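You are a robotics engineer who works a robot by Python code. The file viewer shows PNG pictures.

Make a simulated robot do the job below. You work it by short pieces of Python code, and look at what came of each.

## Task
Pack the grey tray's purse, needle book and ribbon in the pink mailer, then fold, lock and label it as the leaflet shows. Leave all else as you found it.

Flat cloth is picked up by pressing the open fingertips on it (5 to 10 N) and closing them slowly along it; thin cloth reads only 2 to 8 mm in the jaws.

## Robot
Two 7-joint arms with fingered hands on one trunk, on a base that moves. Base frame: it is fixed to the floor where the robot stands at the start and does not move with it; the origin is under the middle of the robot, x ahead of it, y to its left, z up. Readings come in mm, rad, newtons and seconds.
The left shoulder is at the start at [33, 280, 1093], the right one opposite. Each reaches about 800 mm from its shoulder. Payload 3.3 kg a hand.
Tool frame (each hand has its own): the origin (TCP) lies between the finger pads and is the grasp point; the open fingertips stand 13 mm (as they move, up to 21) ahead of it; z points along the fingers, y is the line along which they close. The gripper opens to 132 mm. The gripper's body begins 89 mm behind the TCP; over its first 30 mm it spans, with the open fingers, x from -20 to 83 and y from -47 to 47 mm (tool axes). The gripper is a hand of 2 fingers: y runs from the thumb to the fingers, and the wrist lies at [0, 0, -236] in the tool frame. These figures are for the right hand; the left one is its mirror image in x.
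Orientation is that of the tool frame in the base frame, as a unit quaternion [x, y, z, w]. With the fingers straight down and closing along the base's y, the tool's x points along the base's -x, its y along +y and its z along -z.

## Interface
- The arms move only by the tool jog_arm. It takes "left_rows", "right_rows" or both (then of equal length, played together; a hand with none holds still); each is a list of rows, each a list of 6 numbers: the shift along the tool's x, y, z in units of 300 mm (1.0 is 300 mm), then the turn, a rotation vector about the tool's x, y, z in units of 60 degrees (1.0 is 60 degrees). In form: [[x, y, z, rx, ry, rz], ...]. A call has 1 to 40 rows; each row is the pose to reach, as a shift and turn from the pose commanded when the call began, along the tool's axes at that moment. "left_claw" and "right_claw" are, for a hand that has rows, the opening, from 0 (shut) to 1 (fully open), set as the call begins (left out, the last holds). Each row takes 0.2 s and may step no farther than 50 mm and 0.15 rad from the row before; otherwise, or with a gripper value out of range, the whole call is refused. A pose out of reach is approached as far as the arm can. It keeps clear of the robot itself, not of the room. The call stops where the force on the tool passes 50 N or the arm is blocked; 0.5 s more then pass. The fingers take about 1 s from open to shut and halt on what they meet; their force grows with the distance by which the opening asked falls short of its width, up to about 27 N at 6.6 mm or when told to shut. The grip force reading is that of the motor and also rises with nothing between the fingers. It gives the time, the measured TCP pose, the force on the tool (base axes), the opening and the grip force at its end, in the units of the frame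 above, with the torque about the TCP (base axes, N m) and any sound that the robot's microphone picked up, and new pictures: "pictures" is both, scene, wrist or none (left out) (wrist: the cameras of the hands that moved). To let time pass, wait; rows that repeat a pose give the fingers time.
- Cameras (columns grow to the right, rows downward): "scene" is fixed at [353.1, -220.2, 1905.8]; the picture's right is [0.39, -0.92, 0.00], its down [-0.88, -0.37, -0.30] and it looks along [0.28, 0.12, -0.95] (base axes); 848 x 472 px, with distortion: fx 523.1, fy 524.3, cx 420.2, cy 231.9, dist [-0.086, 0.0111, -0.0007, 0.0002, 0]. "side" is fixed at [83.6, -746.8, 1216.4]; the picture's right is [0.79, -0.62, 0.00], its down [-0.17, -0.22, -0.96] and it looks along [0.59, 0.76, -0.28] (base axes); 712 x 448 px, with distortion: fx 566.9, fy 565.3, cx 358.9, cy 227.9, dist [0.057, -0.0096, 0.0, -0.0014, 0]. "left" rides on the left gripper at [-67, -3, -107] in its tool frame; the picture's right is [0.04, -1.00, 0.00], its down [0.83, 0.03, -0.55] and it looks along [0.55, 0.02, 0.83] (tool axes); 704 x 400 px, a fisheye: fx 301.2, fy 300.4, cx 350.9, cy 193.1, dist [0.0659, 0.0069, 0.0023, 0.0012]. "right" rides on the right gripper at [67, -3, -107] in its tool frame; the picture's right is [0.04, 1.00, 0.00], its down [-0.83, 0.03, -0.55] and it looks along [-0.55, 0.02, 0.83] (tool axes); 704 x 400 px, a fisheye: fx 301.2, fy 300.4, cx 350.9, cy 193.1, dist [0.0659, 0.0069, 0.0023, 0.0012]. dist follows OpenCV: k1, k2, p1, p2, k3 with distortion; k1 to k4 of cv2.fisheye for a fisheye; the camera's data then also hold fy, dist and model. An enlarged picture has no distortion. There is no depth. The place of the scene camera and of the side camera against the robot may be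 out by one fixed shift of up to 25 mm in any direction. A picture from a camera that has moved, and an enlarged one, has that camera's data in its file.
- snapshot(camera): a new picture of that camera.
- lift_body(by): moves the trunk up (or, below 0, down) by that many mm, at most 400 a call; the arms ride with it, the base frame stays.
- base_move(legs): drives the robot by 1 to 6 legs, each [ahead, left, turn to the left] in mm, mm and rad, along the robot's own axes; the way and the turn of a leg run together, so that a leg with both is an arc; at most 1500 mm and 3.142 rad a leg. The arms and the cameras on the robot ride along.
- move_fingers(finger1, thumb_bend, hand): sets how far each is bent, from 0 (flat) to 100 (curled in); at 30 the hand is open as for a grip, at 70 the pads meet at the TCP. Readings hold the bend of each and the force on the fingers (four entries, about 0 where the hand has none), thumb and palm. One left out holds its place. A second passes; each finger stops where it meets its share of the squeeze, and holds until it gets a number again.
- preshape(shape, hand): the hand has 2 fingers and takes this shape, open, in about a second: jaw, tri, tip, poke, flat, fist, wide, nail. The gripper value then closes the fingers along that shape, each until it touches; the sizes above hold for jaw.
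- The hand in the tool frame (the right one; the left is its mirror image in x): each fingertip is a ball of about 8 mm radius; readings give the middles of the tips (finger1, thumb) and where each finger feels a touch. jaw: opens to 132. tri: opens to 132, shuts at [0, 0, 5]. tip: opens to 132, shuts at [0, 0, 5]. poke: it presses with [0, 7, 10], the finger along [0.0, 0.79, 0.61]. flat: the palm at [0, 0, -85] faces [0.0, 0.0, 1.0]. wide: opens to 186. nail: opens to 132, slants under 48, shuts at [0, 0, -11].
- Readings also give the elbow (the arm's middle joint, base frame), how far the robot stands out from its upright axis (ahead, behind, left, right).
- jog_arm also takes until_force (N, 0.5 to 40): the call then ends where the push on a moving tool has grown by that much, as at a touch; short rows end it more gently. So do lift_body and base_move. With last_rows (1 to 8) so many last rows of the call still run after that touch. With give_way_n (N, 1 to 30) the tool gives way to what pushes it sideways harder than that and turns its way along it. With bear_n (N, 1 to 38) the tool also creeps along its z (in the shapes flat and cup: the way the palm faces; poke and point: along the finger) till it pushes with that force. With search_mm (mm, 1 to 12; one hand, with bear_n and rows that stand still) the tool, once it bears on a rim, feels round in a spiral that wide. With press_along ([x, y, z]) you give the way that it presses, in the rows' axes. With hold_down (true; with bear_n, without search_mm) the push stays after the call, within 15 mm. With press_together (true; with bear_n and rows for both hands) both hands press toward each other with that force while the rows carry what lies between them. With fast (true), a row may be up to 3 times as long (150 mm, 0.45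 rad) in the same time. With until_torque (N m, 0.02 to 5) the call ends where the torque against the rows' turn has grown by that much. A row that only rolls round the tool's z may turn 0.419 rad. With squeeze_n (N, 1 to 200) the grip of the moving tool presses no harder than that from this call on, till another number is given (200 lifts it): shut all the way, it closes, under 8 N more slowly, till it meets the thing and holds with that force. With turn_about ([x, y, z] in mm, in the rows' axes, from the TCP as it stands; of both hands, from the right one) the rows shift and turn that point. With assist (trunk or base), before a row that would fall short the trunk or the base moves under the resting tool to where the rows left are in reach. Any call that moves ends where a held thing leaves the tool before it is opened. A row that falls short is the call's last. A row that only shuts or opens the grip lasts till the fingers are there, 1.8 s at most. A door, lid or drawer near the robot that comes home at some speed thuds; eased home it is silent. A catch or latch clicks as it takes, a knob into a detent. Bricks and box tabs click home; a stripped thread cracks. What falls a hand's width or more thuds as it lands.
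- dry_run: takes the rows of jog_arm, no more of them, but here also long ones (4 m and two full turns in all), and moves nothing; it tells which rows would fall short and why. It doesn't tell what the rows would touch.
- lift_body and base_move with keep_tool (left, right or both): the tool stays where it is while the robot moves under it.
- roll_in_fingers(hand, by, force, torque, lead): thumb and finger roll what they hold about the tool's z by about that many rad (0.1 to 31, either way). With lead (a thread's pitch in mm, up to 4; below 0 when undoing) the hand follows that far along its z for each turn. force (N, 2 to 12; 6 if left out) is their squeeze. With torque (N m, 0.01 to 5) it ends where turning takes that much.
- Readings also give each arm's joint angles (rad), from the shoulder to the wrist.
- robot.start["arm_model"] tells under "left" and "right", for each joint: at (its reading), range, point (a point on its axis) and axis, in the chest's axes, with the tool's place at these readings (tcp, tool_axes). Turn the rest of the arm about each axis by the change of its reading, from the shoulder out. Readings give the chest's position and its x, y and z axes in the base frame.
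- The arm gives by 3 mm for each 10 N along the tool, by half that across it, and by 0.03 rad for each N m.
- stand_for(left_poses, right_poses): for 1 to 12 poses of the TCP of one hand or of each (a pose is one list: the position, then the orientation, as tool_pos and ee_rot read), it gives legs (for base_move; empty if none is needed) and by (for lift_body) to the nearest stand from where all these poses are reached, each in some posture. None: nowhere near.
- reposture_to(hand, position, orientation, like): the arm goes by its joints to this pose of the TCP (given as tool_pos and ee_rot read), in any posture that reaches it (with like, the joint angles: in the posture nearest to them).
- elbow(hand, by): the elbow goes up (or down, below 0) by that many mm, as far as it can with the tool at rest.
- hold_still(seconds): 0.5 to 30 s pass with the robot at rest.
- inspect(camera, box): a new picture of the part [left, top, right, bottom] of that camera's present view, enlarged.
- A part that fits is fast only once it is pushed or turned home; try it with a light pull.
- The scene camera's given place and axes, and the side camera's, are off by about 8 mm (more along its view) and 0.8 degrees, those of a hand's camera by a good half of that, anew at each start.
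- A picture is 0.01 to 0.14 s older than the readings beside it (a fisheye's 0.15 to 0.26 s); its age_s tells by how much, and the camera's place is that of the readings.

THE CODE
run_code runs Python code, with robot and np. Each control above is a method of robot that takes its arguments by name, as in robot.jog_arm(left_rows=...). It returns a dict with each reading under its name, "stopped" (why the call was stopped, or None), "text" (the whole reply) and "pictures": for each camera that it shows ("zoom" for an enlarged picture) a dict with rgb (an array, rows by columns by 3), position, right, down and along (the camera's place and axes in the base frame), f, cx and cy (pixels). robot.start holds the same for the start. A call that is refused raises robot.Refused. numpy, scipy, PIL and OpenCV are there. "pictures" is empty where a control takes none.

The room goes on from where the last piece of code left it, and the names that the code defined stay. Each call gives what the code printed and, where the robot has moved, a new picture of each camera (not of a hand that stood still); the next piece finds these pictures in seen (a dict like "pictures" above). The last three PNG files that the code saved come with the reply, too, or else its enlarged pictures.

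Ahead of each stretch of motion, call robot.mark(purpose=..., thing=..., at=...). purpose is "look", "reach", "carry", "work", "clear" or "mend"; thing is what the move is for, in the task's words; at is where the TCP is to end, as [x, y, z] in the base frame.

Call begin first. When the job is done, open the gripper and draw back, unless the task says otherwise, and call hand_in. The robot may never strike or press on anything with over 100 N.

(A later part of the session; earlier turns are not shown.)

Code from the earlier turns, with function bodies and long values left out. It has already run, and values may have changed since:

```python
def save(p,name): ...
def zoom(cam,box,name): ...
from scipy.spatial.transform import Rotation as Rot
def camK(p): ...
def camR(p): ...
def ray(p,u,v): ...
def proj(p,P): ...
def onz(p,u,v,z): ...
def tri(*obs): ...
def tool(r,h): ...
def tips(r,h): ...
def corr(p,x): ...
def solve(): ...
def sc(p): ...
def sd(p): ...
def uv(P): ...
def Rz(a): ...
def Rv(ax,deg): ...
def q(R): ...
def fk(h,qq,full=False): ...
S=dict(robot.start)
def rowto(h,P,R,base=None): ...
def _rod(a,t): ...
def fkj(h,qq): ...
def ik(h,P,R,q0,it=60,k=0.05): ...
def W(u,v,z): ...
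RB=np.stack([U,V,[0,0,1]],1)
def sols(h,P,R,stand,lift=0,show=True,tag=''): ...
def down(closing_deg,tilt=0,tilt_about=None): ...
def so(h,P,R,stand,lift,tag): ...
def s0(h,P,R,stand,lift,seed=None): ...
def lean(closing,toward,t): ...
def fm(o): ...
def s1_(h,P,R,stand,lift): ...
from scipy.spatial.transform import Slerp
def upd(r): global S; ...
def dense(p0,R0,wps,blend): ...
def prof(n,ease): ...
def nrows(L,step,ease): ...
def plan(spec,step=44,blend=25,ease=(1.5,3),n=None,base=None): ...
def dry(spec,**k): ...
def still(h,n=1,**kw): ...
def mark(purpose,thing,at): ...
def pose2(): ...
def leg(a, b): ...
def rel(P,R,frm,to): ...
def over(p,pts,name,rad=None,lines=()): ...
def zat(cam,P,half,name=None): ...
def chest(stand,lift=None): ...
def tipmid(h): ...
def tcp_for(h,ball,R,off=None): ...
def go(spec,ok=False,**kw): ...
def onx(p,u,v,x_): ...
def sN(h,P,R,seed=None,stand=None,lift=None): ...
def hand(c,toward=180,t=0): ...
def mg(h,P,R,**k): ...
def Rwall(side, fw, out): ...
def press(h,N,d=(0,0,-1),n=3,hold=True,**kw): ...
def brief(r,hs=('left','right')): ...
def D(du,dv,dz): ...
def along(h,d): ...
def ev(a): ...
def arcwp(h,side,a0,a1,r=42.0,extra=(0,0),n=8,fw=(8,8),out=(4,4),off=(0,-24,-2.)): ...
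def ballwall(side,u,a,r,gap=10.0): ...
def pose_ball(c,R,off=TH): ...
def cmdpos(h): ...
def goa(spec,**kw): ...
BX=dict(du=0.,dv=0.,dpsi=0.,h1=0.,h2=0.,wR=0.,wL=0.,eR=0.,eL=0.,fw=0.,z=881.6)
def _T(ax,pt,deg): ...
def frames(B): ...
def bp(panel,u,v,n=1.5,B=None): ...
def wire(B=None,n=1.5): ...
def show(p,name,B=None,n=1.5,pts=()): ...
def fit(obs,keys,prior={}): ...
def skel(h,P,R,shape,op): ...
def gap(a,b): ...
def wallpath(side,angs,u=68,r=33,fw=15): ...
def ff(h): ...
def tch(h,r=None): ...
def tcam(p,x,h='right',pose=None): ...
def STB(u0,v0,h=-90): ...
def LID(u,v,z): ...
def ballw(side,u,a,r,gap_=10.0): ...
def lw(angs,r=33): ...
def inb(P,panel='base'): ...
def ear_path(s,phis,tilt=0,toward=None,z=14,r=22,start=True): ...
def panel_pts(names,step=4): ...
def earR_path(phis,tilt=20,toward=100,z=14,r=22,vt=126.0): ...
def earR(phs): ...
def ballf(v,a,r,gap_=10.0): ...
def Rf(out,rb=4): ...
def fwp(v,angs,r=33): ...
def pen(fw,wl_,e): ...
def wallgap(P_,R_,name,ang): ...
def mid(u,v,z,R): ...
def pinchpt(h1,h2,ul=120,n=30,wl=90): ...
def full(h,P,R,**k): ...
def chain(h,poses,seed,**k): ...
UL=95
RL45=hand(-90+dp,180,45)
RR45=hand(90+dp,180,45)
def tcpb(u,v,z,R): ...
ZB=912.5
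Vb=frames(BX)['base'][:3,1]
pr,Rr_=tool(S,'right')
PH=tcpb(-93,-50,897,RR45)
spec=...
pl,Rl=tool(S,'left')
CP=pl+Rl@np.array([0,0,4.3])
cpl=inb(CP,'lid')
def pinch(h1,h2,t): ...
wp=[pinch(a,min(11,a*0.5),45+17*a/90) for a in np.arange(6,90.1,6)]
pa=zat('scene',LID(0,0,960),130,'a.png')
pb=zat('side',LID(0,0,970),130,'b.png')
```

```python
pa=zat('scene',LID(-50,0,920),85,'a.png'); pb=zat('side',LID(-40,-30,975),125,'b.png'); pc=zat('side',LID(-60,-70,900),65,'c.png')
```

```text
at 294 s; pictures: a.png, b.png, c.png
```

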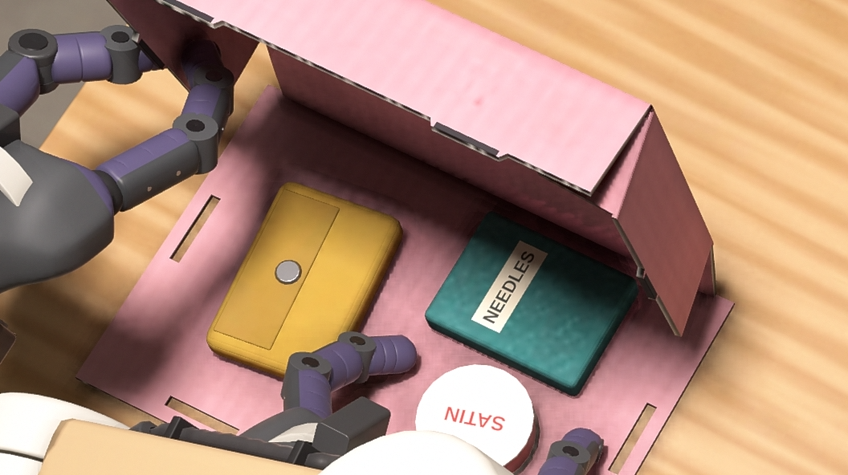

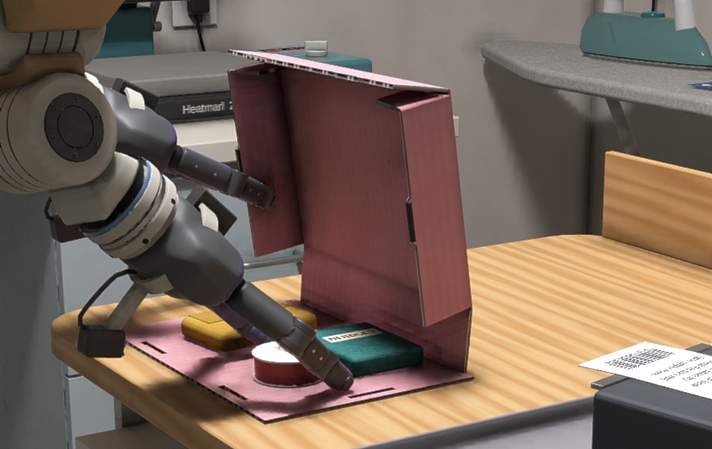

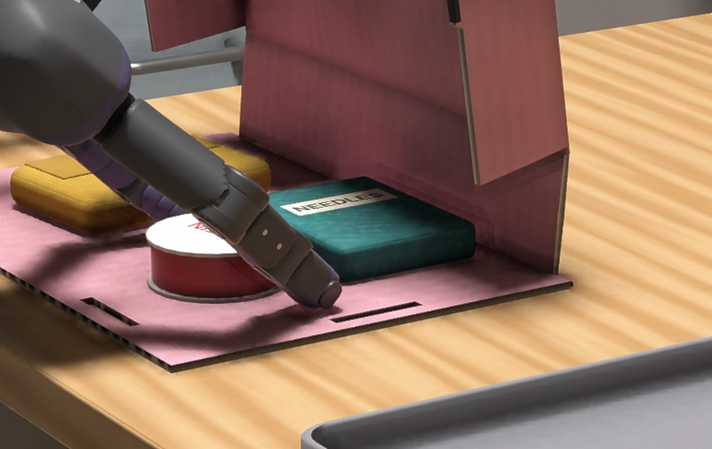

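```python
obs=[(pa,(734,302),('base',0,-119.7,1.5)),(pa,(76,376),('base',-160.6,119.7,1.5)),(pa,(268,85),('base',0,119.7,1.5)),(pa,(196,228.5),('base',-76.5,111,1.5)),
     (pc,(170,366),('base',-160.6,-119.7,1.5)),(pc,(571,282),('base',0,-119.7,1.5)),(pc,(377,311),('base',-76.5,-111,1.5)),
     (pc,(566,153),('spine',45,-110.5,0)),(pa,(651,105),('front',195.5,-110.7,-1.5)),(pa,(592,193),('front',239,-110.7,-1.5)),
     (pb,(450,89),('front',195.5,-110.7,-1.5)),(pb,(229,51),('front',239,110.7,-1.5)),(pb,(425,326),('wR',47.5,-153.8,-1.5)),(pa,(680,335),('wR',47.5,-153.8,-1.5)),(pb,(402,107),('wR',193,-153.8,-1.5)),(pb,(255,256),('wL',47.5,153.8,1.5)),(pb,(229,70),('wL',193,153.8,1.5))]
fit(obs,['du','dv','dpsi','h1','h2','fw','wR','wL'])
print([inb(t,'lid').round(1) for t in tips(S,'left')],[inb(t).round(1) for t in tips(S,'right')])
show(pa,'a.png');show(pb,'b.png')
```

```text
{'du': -3.1, 'dv': 2.2, 'dpsi': 0.8, 'h1': 86.3, 'h2': 10.8, 'fw': 76.4, 'wR': 83.2, 'wL': 84.8} res mm [-0.2, 0.1, 0.1, 0.0, -0.0, -0.5, -0.4, -0.1, 0.5, -0.3, 0.2, -0.2, -0.6, 0.6, -0.3, 1.0, 0.3, -0.3, 0.3, -0.1, 0.4, 0.2, -0.1, 0.0, -0.2, 0.8, -0.7, 0.2, 0.5, 2.0, -0.2, 0.4, 0.0, -0.1]
[array([ 94.1, 103.4,  35.4]), array([ 95.3, 117.7,  34.9])] [array([-91.3,  -5.9,  11. ]), array([-94.5, -96.9,  10.4])]
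at 294 s; pictures: a.png, b.png
```

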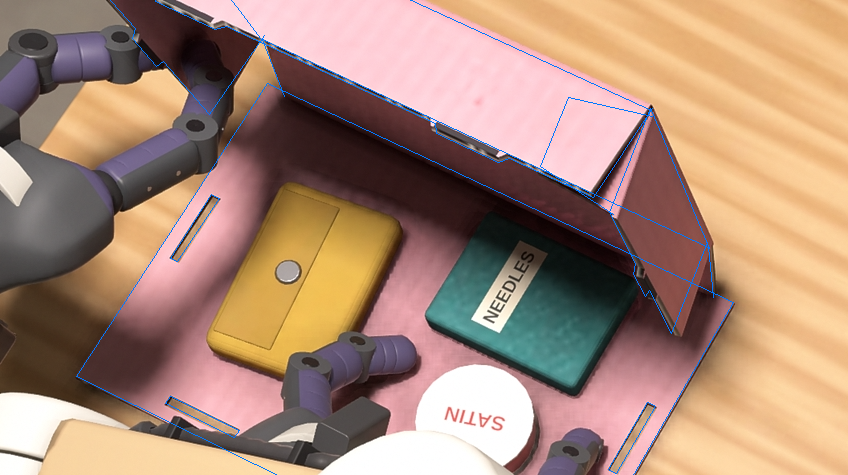

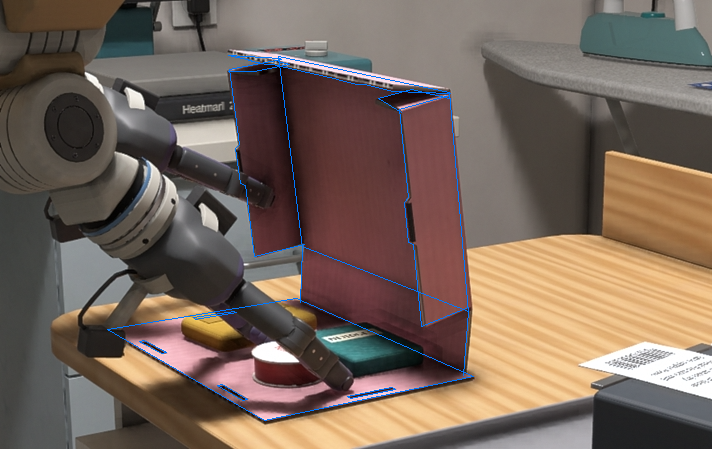

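```python
pl,Rl2=tool(S,'left'); Vb=frames(BX)['base'][:3,1]; Ub=frames(BX)['base'][:3,0]
CP=pl+Rl2@np.array([0,0,4.3]); cpl=inb(CP,'lid'); print(cpl)
def pinch(h1,h2,t):
    B=dict(BX); B.update(h1=h1,h2=h2); R=Rv(Vb,-(t-62))@Rl2
    return bp('lid',*cpl,B)-R@np.array([0,0,4.3]),R
def pp(names,**k):
    old=dict(BX); BX.update(k); o=panel_pts(names); BX.update(old); return o
pr,Rr_=tool(S,'right')
for h2,t in [(40,66),(45,70),(50,72),(50,76),(55,78)]:
    P_,R_=pinch(90,h2,t); sk=skel('left',P_,R_,'jaw',0)
    print(h2,t,'L-front',gap(sk,pp(['front','eL'],h1=90,h2=h2)),'cam',uv(sk[0][-1]).round(),'R',gap(skel('right',pr,Rr_,'jaw',74),pp(['front','wR','eR'],h1=90,h2=h2)),
          robot.dry_run(left_rows=[[float(a) for a in rowto('left',P_,R_)]])['text'][:120].split('\n')[0])
```

```text
[ 94.9 111.7  35.1]
40 66 L-front (15.0, 42, 739) cam [-198.  118.  923.] R (28.6, 44, 620) every row is in reach
45 70 L-front (13.4, 42, 739) cam [-198.  118.  909.] R (16.5, 44, 620) every row is in reach
50 72 L-front (8.4, 42, 739) cam [-197.  118.  899.] R (6.8, 44, 620) every row is in reach
50 76 L-front (15.0, 42, 739) cam [-195.  118.  890.] R (6.8, 44, 620) every row is in reach
55 78 L-front (10.0, 42, 739) cam [-193.  118.  880.] R (-5.0, 42, 625) every row is in reach
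at 294 s; pictures: scene, side
```

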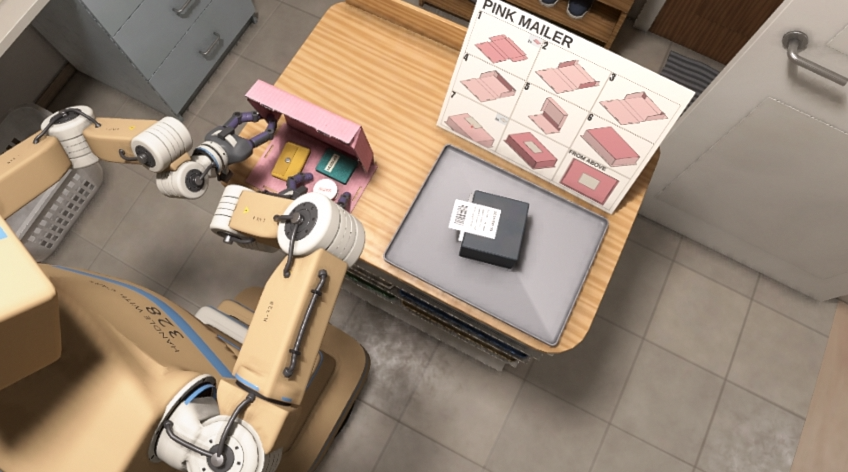

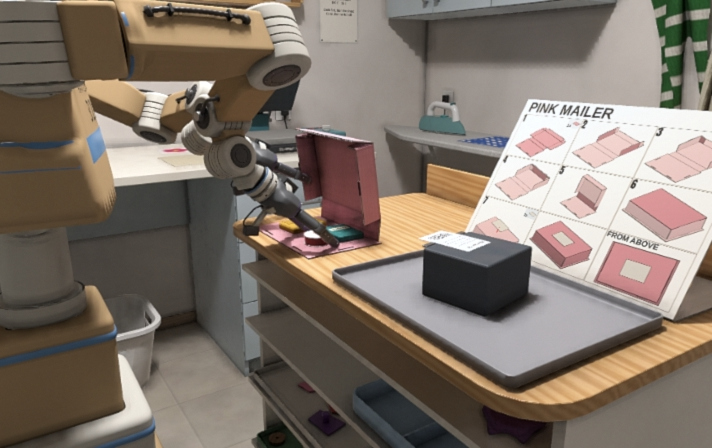

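```python
wp=[pinch(86.3+3.2*f,10.8+30*f,62+6*f) for f in np.linspace(.2,1,5)]
mark('work','lid of the pink mailer',wp[-1][0])
r=go({'left':wp},blend=3,n=7,ease=(2,2),hold=2,until_force=10)
brief(S,['right'])
BX.update(h1=89.5,h2=41)
pa=zat('scene',LID(-60,0,940),100,'a.png'); pb=zat('side',LID(-60,-30,965),125,'b.png')
show(pa,'a.png',pts=tips(S,'left')+tips(S,'right')); show(pb,'b.png',pts=tips(S,'left')+tips(S,'right'))
```

```text
t 296.2 stopped: None {}
  left uvz [-68.  114.4 942.7] F [-2.3 -0.1  6.2] mean [-2.27, -0.47, 7.1] open 0.3 ff [14.3, 14.2, 0.0] tips [[-64.0, 106.1, 940.2], [-64.0, 120.3, 941.6]] touch [[-63.1, 111.2, 940.8], [-64.7, 114.0, 941.6]] q [1.15, 0.2, -1.62, 1.8, -1.16, -1.66, 1.19]
t 296.2 stopped: None {'cut short': 'leg 2'}
  right uvz [-99.1 -49.5 895.1] F [-0.5  0.3 17.5] mean [-1.54, 1.55, 17.45] open 74.4 ff [9.2, 8.5, 0.1] tips [[-94.4, -4.9, 891.9], [-96.2, -95.9, 891.3]] touch [[-91.9, -2.5, 881.9], [-93.1, -100.4, 882.4]] q [1.65, -0.09, -2.11, 1.75, -1.26, -0.81, 1.92]
at 296 s; pictures: scene, left, side, a.png, b.png
```

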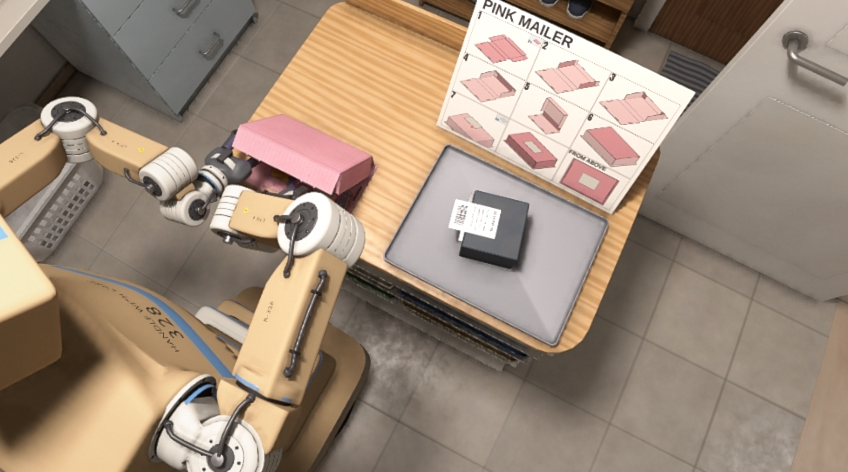

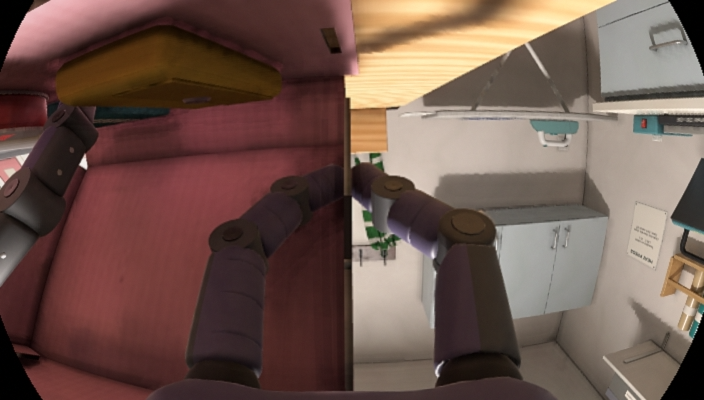

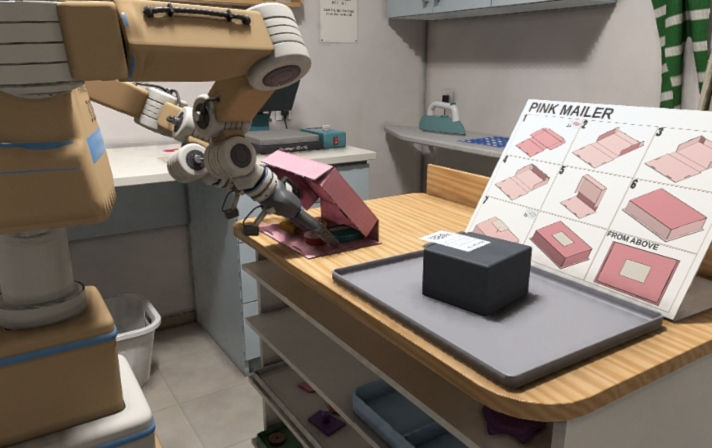

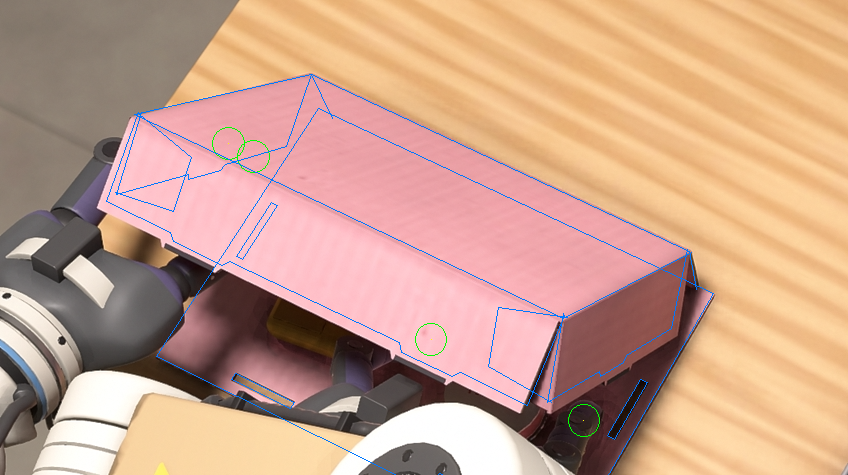

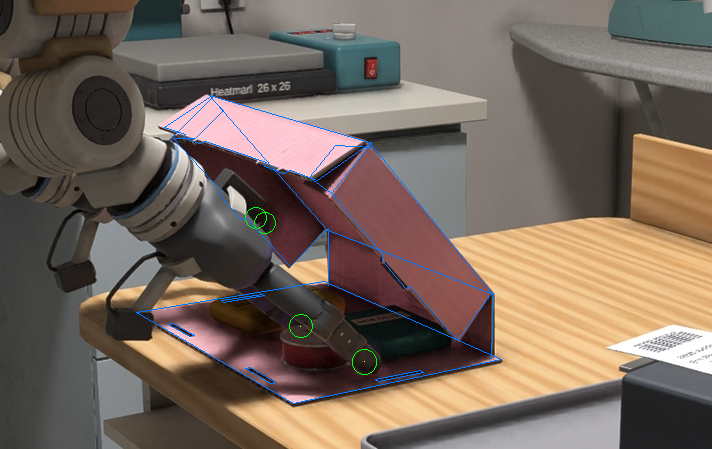

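```python
obs=[(pa,(519,414),('front',239,-110.7,-1.5)),(pa,(96,207),('front',239,110.7,-1.5)),(pa,(131,117),('front',195.5,110.7,-1.5)),(pa,(561,318),('front',195.5,-110.7,-1.5)),
     (pb,(159,127),('front',239,110.7,-1.5)),(pb,(206,95),('front',195.5,110.7,-1.5)),(pb,(494,294),('spine',45,-110.5,-1.5)),(pb,(459,342),('wR',47.5,-153.8,-1.5)),(pa,(550,414),('wR',193,-153.8,-1.5))]
fit(obs,['h1','h2','fw','wR'])
_skel0=skel
def skel(h,P,R,shape,op):
    a,b=_skel0(h,P,R,shape,op); sx=1 if h=='right' else -1
    e=np.array([[-sx*30,0,z] for z in(-100,-115,-130)],float); return np.vstack([a,np.array(P)+e@R.T]),np.r_[b,[12]*3]
VG=-50; OPV=40
def vgrip(h1,h2,fw=90,b=26,op=OPV,off=0,v=VG,B0=None):
    "right hand: thumb on the lid top, finger on the front wall, b mm down that wall"
    B=dict(B0 or BX); B.update(h1=h1,h2=h2,fw=fw); F=frames(B)
    pB=inv(F['lid'])@F['front']@np.array([195.5+b,v,-10.5,1]); d=op+15.5
    pA=np.array([pB[0]-np.sqrt(d*d-(pB[2]+10.5)**2),v,-10.5,1]); A=(F['lid']@pA)[:3]; Bb=(F['lid']@pB)[:3]
    y=(Bb-A)/np.linalg.norm(Bb-A); x=-F['lid'][:3,1]; z=np.cross(x,y)
    if z[2]>0: x=-x; z=-z
    R=np.column_stack([x,y,z]); return (A+Bb)/2-z*(5+off),R
inv=np.linalg.inv
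P_,R_=vgrip(BX['h1'],BX['h2'],fw=BX['fw']); print(uv(P_),np.round(RB.T@R_,2)); print(np.round(RB.T@hand(180,180,0),2))
P2,R2=vgrip(90,90); print(uv(P2),np.round(RB.T@R2,2))
pr,Rr_=tool(S,'right'); dp=BX['dpsi']
way=[(pr+D(-8,0,26),Rr_),(W(-150,-60,945),hand(95+dp,180,38)),(W(-185,-68,1000),hand(115+dp,180,24)),(W(-172,-62,1066),hand(152+dp,180,10)),(P_-R_[:,2]*28,R_),(P_-R_[:,2]*4,R_)]
ss,PP,QQ=dense(pr,Rr_,way,20); box=panel_pts(['front','lid','wR','eR']); Lsk=skel('left',*tool(S,'left'),'jaw',0)
qq=S['right_joint angles']
for i in np.linspace(0,len(ss)-1,16).astype(int):
    R=Rot.from_quat(QQ[i]).as_matrix(); op=74 if i<len(ss)*.1 else OPV; sk=skel('right',PP[i],R,'jaw',op); qq,m=sN('right',PP[i],R,seed=qq)
    print(uv(PP[i]).round(),gap(sk,box)[:2],gap(sk,Lsk)[0],round(m,2))
dry({'right':way},blend=20)
```

```text
{'h1': 92.0, 'h2': 39.1, 'fw': 75.0, 'wR': 82.5} res mm [1.1, -0.6, 1.4, 0.5, 0.3, 0.9, -1.0, 1.9, -0.6, -1.2, 0.4, -0.5, 0.4, 0.5, -0.4, 0.4, 0.6, -1.3]
[-102.8  -49.2 1035.9] [[ 0.  -1.  -0.2]
 [-1.  -0.  -0. ]
 [ 0.   0.2 -1. ]]
[[ 0. -1.  0.]
 [-1. -0.  0.]
 [ 0.  0. -1.]]
[-145.8  -49.8  921.8] [[ 0.  -0.8  0.7]
 [-1.  -0.   0. ]
 [ 0.  -0.7 -0.8]]
[-99. -50. 895.] (15.3, 52) 49.5 0.23
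[-121.  -53.  929.] (12.5, 51) 57.3 0.24
[-150.  -60.  947.] (30.8, 32) 72.1 0.27
[-163.  -63.  965.] (25.0, 32) 80.4 0.33
[-174.  -66.  983.] (22.6, 27) 87.2 0.38
[-184.  -68. 1000.] (22.1, 23) 86.5 0.42
[-182.  -67. 1014.] (14.4, 21) 89.7 0.44
[-180.  -66. 1027.] (10.8, 21) 94.8 0.45
[-177.  -64. 1040.] (15.9, 21) 101.4 0.45
[-174.  -63. 1053.] (25.1, 21) 109.2 0.45
[-170.  -62. 1065.] (31.7, 21) 118.3 0.44
[-154.  -59. 1065.] (23.0, 21) 126.5 0.4
[-138.  -56. 1065.] (13.0, 21) 127.1 0.32
[-121.  -53. 1064.] (10.0, 21) 129.4 0.17
[-105.  -50. 1064.] (18.6, 21) 133.4 -0.34
[-102.  -49. 1040.] (4.8, 0) 124.6 -0.48
18 rows: ["right hand would fall short: row 15, 16, 17, 18 (row 15: the arm would meet the robot's body; short by 8.0 mm and 0.07 rad; another posture of the arm reaches the last pose; with assist the robot looks for a place from which the rows are in reach)", 'right fingertips at the last pose, as now bent (base frame): [[611.0, 114.0, 1039.0], [699.0, 107.0, 1018.0]]']
at 296 s; pictures: scene, side
```

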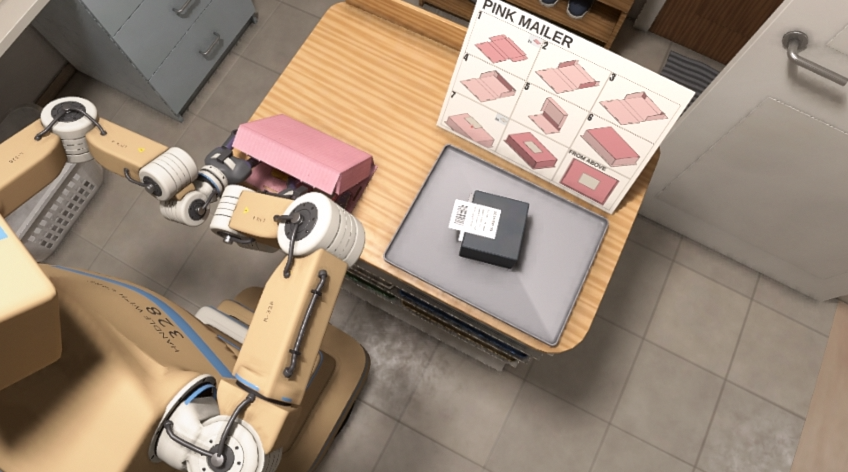

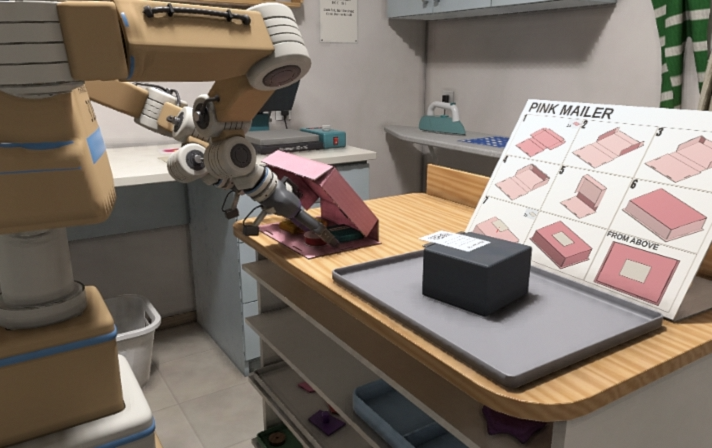

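```python
def vg(h1,h2,side=25,**k):
    P_,R_=vgrip(h1,h2,**k); c=P_+R_[:,2]*5; R2=Rv(R_[:,1],-side)@R_
    if (RB.T@R2[:,2])[1]<0: R2=Rv(R_[:,1],side)@R_
    return c-R2[:,2]*5,R2
for v_ in(-40,-70):
  for side in(0,15,25,35):
    for op in(40,34):
        poses=[vg(92,39,side,fw=75,v=v_,op=op)]; poses=[(poses[0][0]+[0,0,28],poses[0][1])]+poses+[vg(90,a,side,v=v_,op=op) for a in(55,70,90)]
        print(v_,side,op,[float(o[0]) for o in chain('right',poses,[2.3,0,-2.0,1.6,-1.0,0.4,0])])
```

```text
-40 0 40 [-0.27, -0.23, 0.3, 0.36, 0.19]
-40 0 34 [-0.16, -0.04, 0.35, 0.34, 0.06]
-40 15 40 [0.09, 0.13, 0.53, 0.55, 0.42]
-40 15 34 [0.29, 0.33, 0.54, 0.49, 0.38]
-40 25 40 [0.33, 0.36, 0.61, 0.57, 0.39]
-40 25 34 [0.46, 0.48, 0.63, 0.46, 0.34]
-40 35 40 [0.5, 0.51, 0.7, 0.57, 0.42]
-40 35 34 [0.57, 0.59, 0.73, 0.47, 0.38]
-70 0 40 [-0.4, -0.36, 0.39, 0.42, 0.25]
-70 0 34 [-0.08, 0.01, 0.42, 0.4, 0.12]
-70 15 40 [0.1, 0.15, 0.52, 0.54, 0.36]
-70 15 34 [0.3, 0.34, 0.53, 0.44, 0.32]
-70 25 40 [0.32, 0.35, 0.59, 0.53, 0.35]
-70 25 34 [0.44, 0.47, 0.61, 0.42, 0.3]
-70 35 40 [0.47, 0.49, 0.69, 0.55, 0.4]
-70 35 34 [0.55, 0.57, 0.72, 0.45, 0.36]
at 296 s; pictures: none, as the robot has not moved
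```

```python
VG=-45
P_,R_=vg(BX['h1'],BX['h2'],25,fw=BX['fw'],v=VG); Rn=vgrip(BX['h1'],BX['h2'],fw=BX['fw'],v=VG)[1]
sl=Slerp([0,1],Rot.from_matrix([Rr_,R_])); Ri=lambda f: sl([f]).as_matrix()[0]
way=[(pr+D(-12,0,24),Rr_),(W(-152,-56,942),Ri(.06)),(W(-188,-60,1000),Ri(.33)),(W(-172,-56,1068),Ri(.7)),(P_-Rn[:,2]*30,R_),(P_-Rn[:,2]*5,R_)]
ss,PP,QQ=dense(pr,Rr_,way,20); qq=S['right_joint angles']
for i in np.linspace(0,len(ss)-1,20).astype(int):
    R=Rot.from_quat(QQ[i]).as_matrix(); op=74 if i<len(ss)*.1 else OPV; sk=skel('right',PP[i],R,'jaw',op); qq,m=sN('right',PP[i],R,seed=qq)
    print(uv(PP[i]).round(),gap(sk,box)[:2],gap(sk,Lsk)[0],round(m,2),[uv(PP[i]+R@[0,s_*45,5]).round().tolist() for s_ in(1,-1)] if i<len(ss)*.2 else '')
r=dry({'right':way},blend=20)
```

```text
[-99. -50. 895.] (15.3, 52) 49.5 0.23 [[-95.0, -5.0, 892.0], [-96.0, -95.0, 891.0]]
[-117.  -51.  920.] (12.9, 51) 58.0 0.22 [[-114.0, -6.0, 917.0], [-113.0, -96.0, 917.0]]
[-143.  -55.  937.] (37.6, 51) 68.8 0.23 [[-143.0, -9.0, 934.0], [-136.0, -99.0, 934.0]]
[-158.  -57.  951.] (37.6, 30) 76.8 0.28 [[-161.0, -12.0, 947.0], [-147.0, -101.0, 947.0]]
[-165.  -57.  964.] (32.5, 27) 84.7 0.28 
[-173.  -58.  976.] (28.6, 25) 87.7 0.22 
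[-181.  -59.  989.] (26.7, 23) 87.9 0.19 
[-187.  -60. 1001.] (23.9, 23) 90.7 0.17 
[-185.  -59. 1012.] (16.5, 22) 96.0 0.2 
[-183.  -59. 1023.] (10.0, 21) 102.2 0.25 
[-180.  -58. 1034.] (8.8, 21) 105.7 0.31 
[-177.  -57. 1045.] (13.6, 21) 109.4 0.39 
[-175.  -57. 1056.] (21.1, 21) 112.8 0.47 
[-171.  -56. 1065.] (27.3, 21) 116.7 0.56 
[-159.  -54. 1067.] (23.1, 21) 122.7 0.61 
[-144.  -52. 1067.] (15.1, 21) 124.3 0.6 
[-130.  -51. 1066.] (9.1, 21) 125.4 0.59 
[-115.  -49. 1066.] (12.7, 21) 127.9 0.5 
[-101.  -47. 1063.] (21.0, 21) 130.3 0.36 
[-102.  -46. 1040.] (5.6, 0) 120.5 0.35 
17 rows: ['every row is in reach', 'right fingertips at the last pose, as now bent (base frame): [[611.0, 119.0, 1040.0], [700.0, 112.0, 1019.0]]']
at 296 s; pictures: scene, side
```

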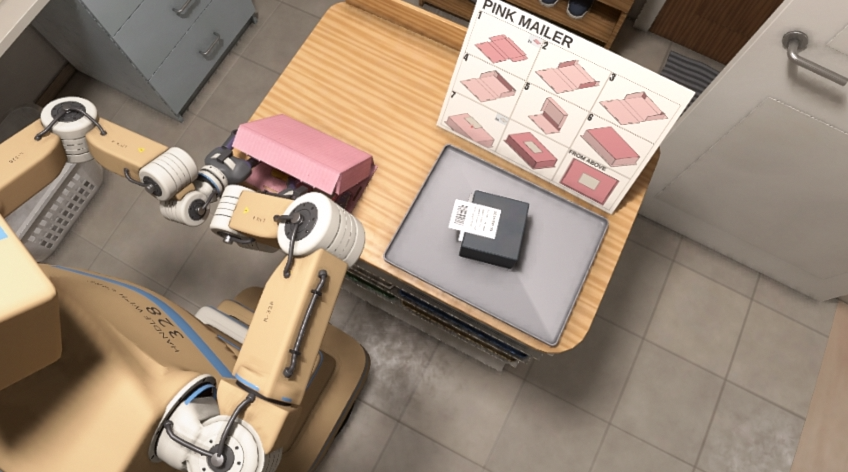

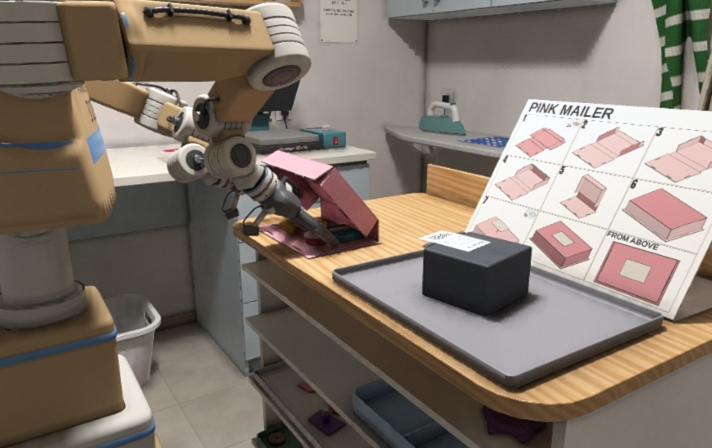

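```python
mark('clear','base of the pink mailer',W(-152,-56,942))
r=goa({'right':[(pr+D(-12,0,24),Rr_),(W(-152,-56,942),Ri(.06))]},blend=12,ease=(2,1.5))
way=[(W(-193,-60,1000),Ri(.33)),(W(-178,-56,1072),Ri(.7)),(P_-Rn[:,2]*36,R_),(P_-Rn[:,2]*5,R_)]
mark('reach','lid of the pink mailer',way[-1][0])
r=goa({'right':way},blend=20,ease=(1.5,4),right_claw=OPV/132)
brief(S,['left'])
pa=zat('scene',LID(-60,0,940),100,'a.png'); pb=zat('side',LID(-60,-30,975),125,'b.png')
show(pa,'a.png',pts=tips(S,'left')+tips(S,'right')); show(pb,'b.png',pts=tips(S,'left')+tips(S,'right'))
print(inb(tips(S,'right')[0],'front'),inb(tips(S,'right')[1],'lid'))
```

```text
t 298.1 stopped: None {}
  right uvz [-151.1  -55.9  942.6] F [ 0.3  0.3 -0.4]  open 74.1 ff [0.0, 0.1, 0.0] tips [[-150.5, -11.1, 939.1], [-144.3, -101.9, 938.9]]  q [1.92, -0.17, -2.17, 2.11, -1.28, -0.68, 2.23]
t 301.8 stopped: None {}
  right uvz [-102.1  -48.7 1038.8] F [ 0.1  0.4 -0.3]  open 39.7 ff [0.0, 0.0, 0.0] tips [[-129.4, -46.7, 1039.4], [-75.7, -45.9, 1028.9]]  q [2.0, 0.08, -2.24, 1.03, -0.78, 1.07, -0.28]
t 301.8 stopped: None {'cut short': 'leg 2'}
  left uvz [-67.3 113.7 940.8] F [-2.4  0.1  4.7] mean [-2.27, -0.47, 7.1] open 0.3 ff [14.8, 15.0, 0.0] tips [[-63.3, 105.4, 938.3], [-63.3, 119.7, 939.6]] touch [[-63.8, 110.1, 938.7], [-63.4, 113.8, 938.9]] q [1.16, 0.22, -1.63, 1.81, -1.09, -1.66, 1.15]
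[219.  -47.1 -11.8] [169.8 -47.1 -13.9]
at 302 s; pictures: scene, right, side, a.png, b.png
```

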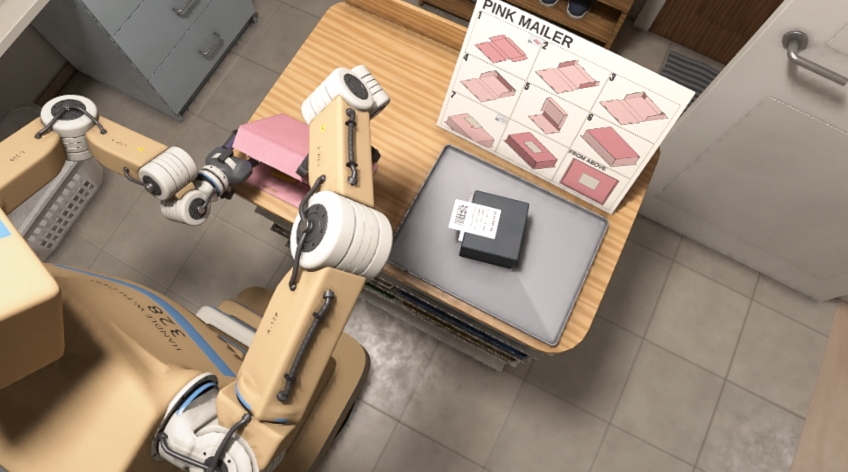

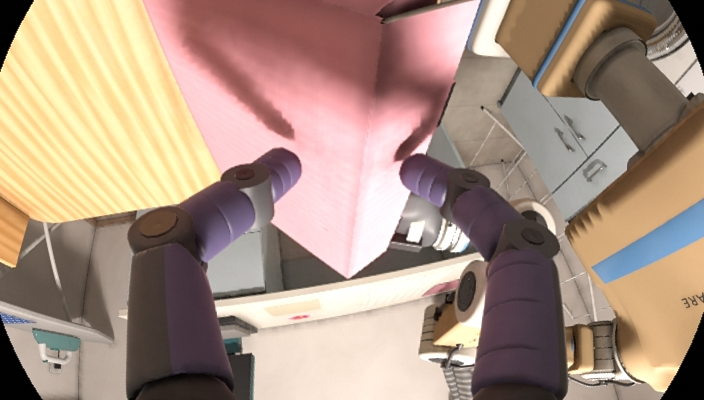

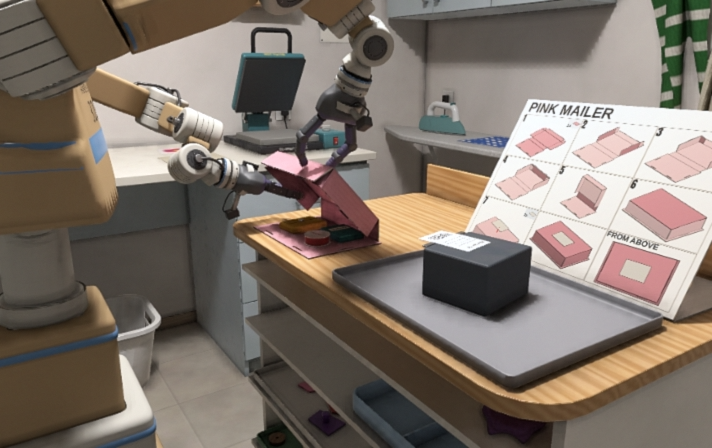

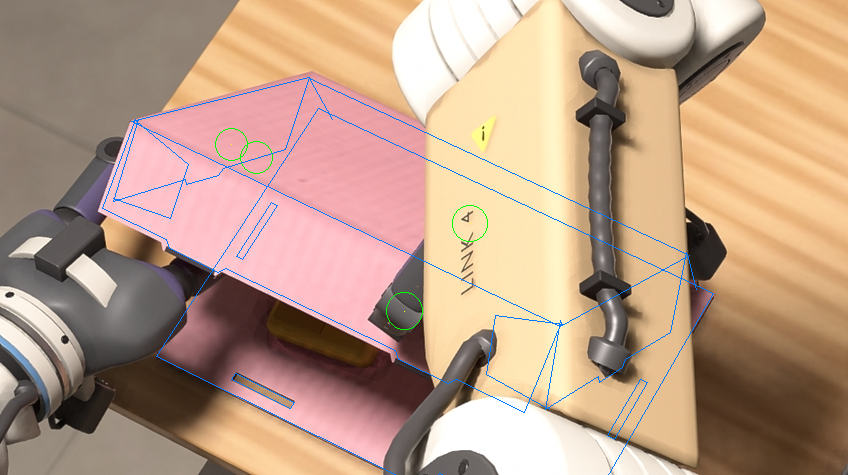

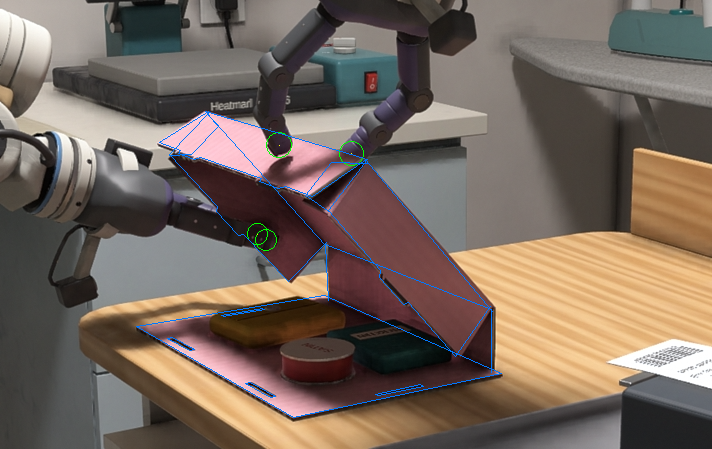

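```python
pr,Rr_=tool(S,'right')
mark('work','lid of the pink mailer',pr+D(0.5,0,-8))
r=go({'right':[(pr+D(0.5,0,-8),Rr_)]},n=2,ease=(1,1),hold=1,until_force=2.5)
brief(S,['left'])
pl,Rl=tool(S,'left')
mark('clear','left side wall of the pink mailer',pl+D(-45,0,2))
r=still('left',1,left_claw=22/132)
brief(S,['right'])
pb=zat('side',LID(-60,-30,975),125,'b.png'); show(pb,'b.png',pts=tips(S,'left')+tips(S,'right'))
```

```text
t 302.8 stopped: None {}
  right uvz [-100.5  -47.9 1032.2] F [ 0.1 -0.8  2.1]  open 40.5 ff [1.6, 0.0, 0.0] tips [[-130.2, -45.7, 1034.7], [-74.2, -45.3, 1022.3]] touch [[-130.9, -47.1, 1023.8], None] q [1.99, 0.08, -2.24, 1.03, -0.78, 1.06, -0.28]
t 302.8 stopped: None {'cut short': 'leg 2'}
  left uvz [-68.5 113.2 939.4] F [-1.6  0.4  3.7] mean [-2.27, -0.47, 7.1] open 0.3 ff [14.6, 14.8, 0.0] tips [[-64.5, 104.9, 936.8], [-64.6, 119.2, 938.2]] touch [[-63.9, 110.7, 937.4], [-65.1, 113.4, 937.8]] q [1.16, 0.22, -1.64, 1.81, -1.09, -1.66, 1.15]
t 304.1 stopped: None {}
  left uvz [-67.2 113.8 938.2] F [ 0.5 -0.6  0.3] mean [-0.55, -0.12, 0.8] open 22.5 ff [0.1, 0.1, 0.0] tips [[-63.5, 92.6, 935.7], [-62.6, 133.9, 936.1]]  q [1.16, 0.21, -1.64, 1.81, -1.09, -1.65, 1.15]
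t 304.1 stopped: None {'cut short': 'leg 2'}
  right uvz [-100.3  -47.6 1032.2] F [-0.6 -0.4  1.8] mean [-0.74, 0.14, 1.42] open 40.7 ff [1.5, 0.0, 0.1] tips [[-128.4, -46.3, 1034.6], [-73.9, -45.0, 1022.3]] touch [[-130.4, -45.8, 1024.3], None] q [1.99, 0.09, -2.24, 1.03, -0.78, 1.06, -0.28]
at 304 s; pictures: scene, right, left, side, b.png
```

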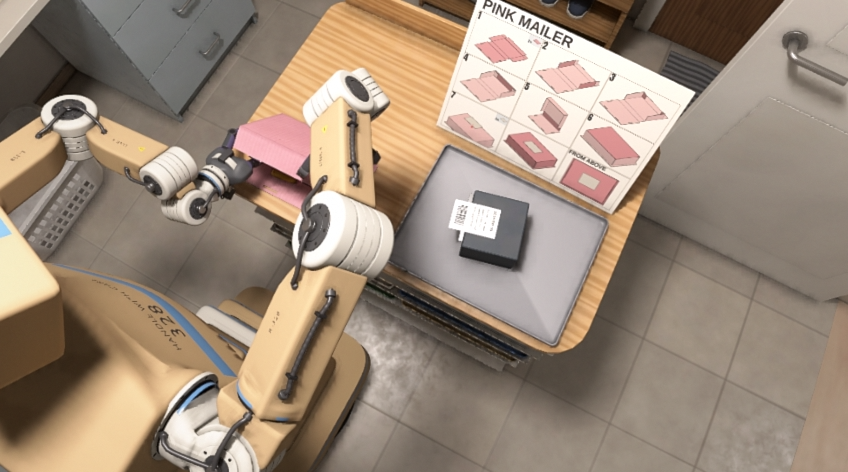

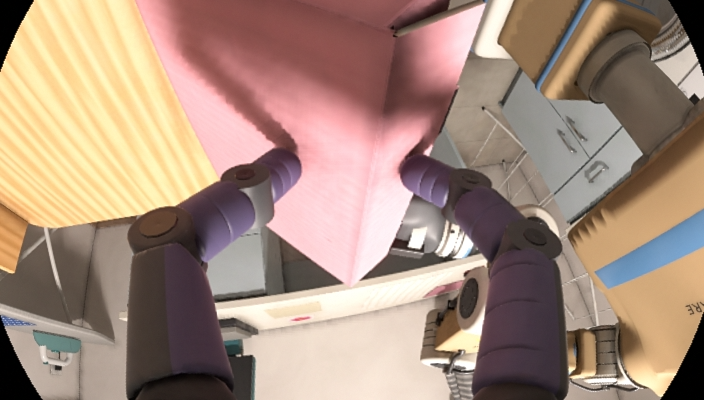

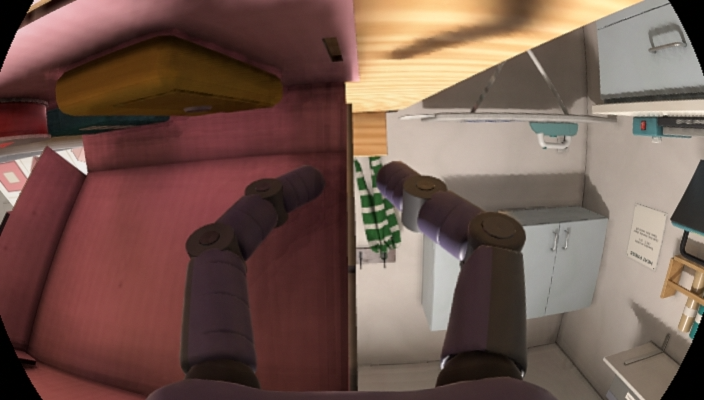

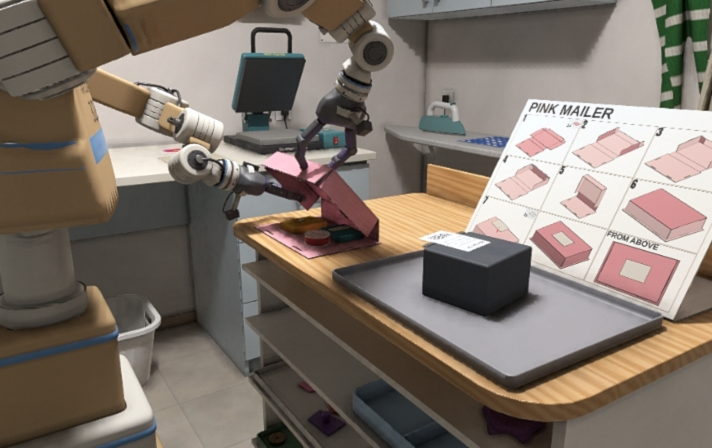

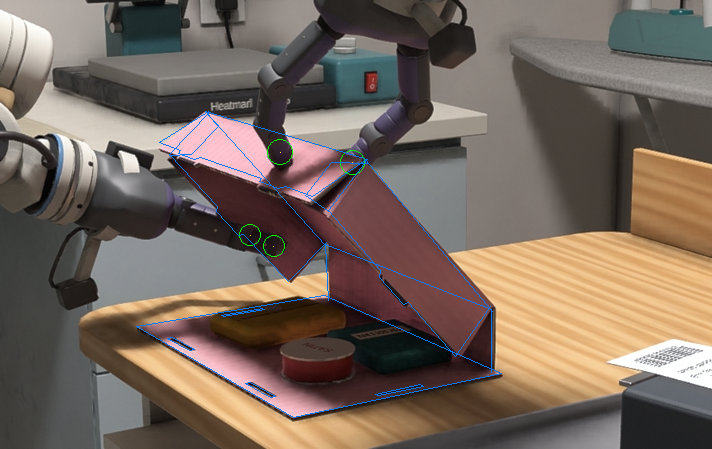

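```python
def sidehand(h,side,fwd):
    "closing across a side edge; wrist leans outward by side, toward the robot by fwd"
    R=hand((-90 if h=='left' else 90)+BX['dpsi'],(90 if h=='left' else -90)+BX['dpsi'],side)
    R2=Rv(R[:,1],fwd)@R
    if R2[:,2]@Ub<0: R2=Rv(R[:,1],-fwd)@R
    return R2
RLV=sidehand('left',40,25); print(np.round(RB.T@RLV,2))
pl,Rl=tool(S,'left')
PLW=LID(-88,150,965)
sl=Slerp([0,1],Rot.from_matrix([Rl,RLV])); Rj=lambda f: sl([f]).as_matrix()[0]
Lway=[(pl+D(-48,0,3),Rl),(pl+D(-52,62,6),Rj(.25)),(W(-100,192,960),Rj(.8)),(W(-90,180,955),RLV)]
BX.update(h1=90,h2=42,fw=82); box=panel_pts(['front','lid','wL','eL'])
ss,PP,QQ=dense(pl,Rl,Lway,15); qq=S['left_joint angles']
for i in np.linspace(0,len(ss)-1,14).astype(int):
    R=Rot.from_quat(QQ[i]).as_matrix(); sk=skel('left',PP[i],R,'jaw',22); qq,m=sN('left',PP[i],R,seed=qq)
    print(uv(PP[i]).round(),gap(sk,box)[:2],round(m,2),'low',round((sk[0][:,2]-sk[1]).min()))
r=dry({'left':Lway},blend=15)
for h2 in(55,70,90): print(h2,gap(sk,pp(['front','lid','wL'],h2=h2)))
print(mg('left',LID(-80,100,920),RLV))
```

```text
[[ 0.9  0.   0.4]
 [ 0.3 -0.8 -0.6]
 [ 0.3  0.6 -0.7]]
[-67. 114. 938.] (-1.5, 51) 0.4 low 896
[-96. 114. 940.] (9.9, 21) 0.29 low 898
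[-115.  122.  942.] (16.1, 0) 0.26 low 902
[-117.  143.  943.] (15.4, 0) 0.36 low 911
[-119.  165.  944.] (28.8, 0) 0.3 low 920
[-118.  177.  946.] (33.0, 13) 0.26 low 930
[-115.  180.  948.] (32.1, 13) 0.27 low 931
[-111.  182.  951.] (33.6, 13) 0.28 low 932
[-108.  185.  953.] (37.0, 13) 0.3 low 934
[-105.  188.  956.] (41.9, 13) 0.33 low 935
[-102.  190.  958.] (46.2, 0) 0.38 low 936
[-99. 190. 959.] (47.0, 0) 0.44 low 936
[-94. 185. 957.] (42.5, 0) 0.52 low 933
[-90. 180. 955.] (37.8, 0) 0.6 low 930
11 rows: ['every row is in reach', 'left fingertips at the last pose, as now bent (base frame): [[686.0, 320.0, 965.0], [688.0, 351.0, 939.0]]']
55 (39.7, 0, 2996)
70 (40.6, 0, 1979)
90 (53.4, 0, 1869)
0.71(1.1)
at 304 s; pictures: scene, side
```

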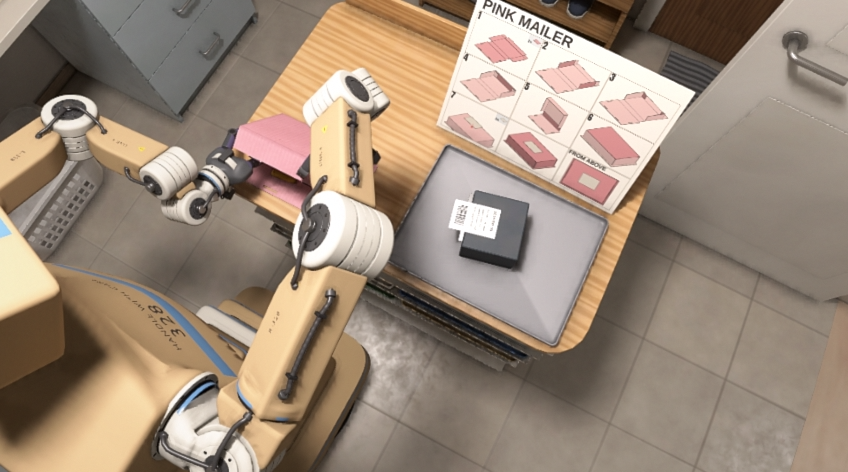

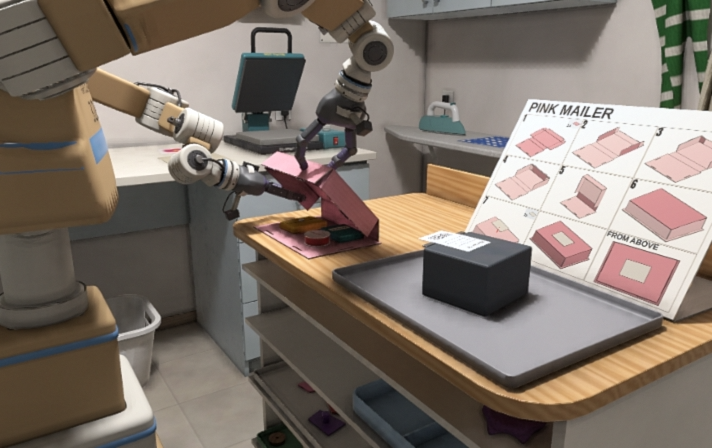

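```python
Lway=[(pl+D(-48,0,2),Rl),(pl+D(-52,62,5),Rj(.25)),(W(-95,182,955),Rj(.85)),(W(-88,172,950),RLV)]
mark('clear','left side wall of the pink mailer',Lway[-1][0])
r=go({'left':Lway},blend=15,ease=(2,3))
pr,Rr_=tool(S,'right'); print([inb(t,'lid').round(1) for t in tips(S,'right')])
Th=np.eye(4); Th[:3,:3]=Rr_; Th[:3,3]=pr; Trel=inv(frames(BX)['lid'])@Th
def rpose(h1,h2,dl=0):
    B=dict(BX); B.update(h1=h1,h2=h2); F=frames(B)['lid']; T=F@Trel; return T[:3,3]+F[:3,0]*dl,T[:3,:3]
wp=[rpose(90,a,-1.5*(a-42)/38) for a in np.linspace(42,80,9)[1:]]
mark('work','lid of the pink mailer',wp[-1][0])
r=go({'right':wp},blend=4,n=12,ease=(2,3),hold=2,until_force=6)
BX.update(h1=90,h2=80,fw=86)
print([inb(t,'lid').round(1) for t in tips(S,'right')])
pa=zat('scene',LID(-80,0,920),90,'a.png'); pb=zat('side',LID(-80,-50,915),100,'b.png')
show(pa,'a.png',pts=tips(S,'left')+tips(S,'right')); show(pb,'b.png',pts=tips(S,'left')+tips(S,'right'))
```

```text
t 307.5 stopped: None {}
  left uvz [-88.  171.  951.2] F [ 0.5 -0.9 -0.1]  open 22.6 ff [0.0, 0.1, 0.0] tips [[-85.8, 153.9, 960.5], [-86.5, 183.5, 934.7]]  q [1.04, 0.82, -1.06, 1.89, -0.93, -0.29, 0.93]
[array([210.9, -45.9,  22.2]), array([164.8, -45.5,  -9.6])]
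t 311.7 stopped: stopped in row 10 (right hand): the force on the tool changed by as much as was asked; the commanded pose now lies on the row's line, as far along as the tool got {}
  right uvz [-138.9  -46.3  966.9] F [-0.2 -0.1  4.1]  open 40.6 ff [1.2, 4.0, 0.1] tips [[-164.3, -44.3, 952.5], [-109.9, -43.6, 972.8]] touch [[-159.5, -44.2, 946.3], [-112.7, -44.7, 967.1]] q [1.95, 0.43, -2.12, 1.97, -0.61, -0.12, -0.18]
[array([209. , -44.2,   1.8]), array([159. , -44.3, -27.6])]
at 312 s; pictures: scene, right, left, side, a.png, b.png
```

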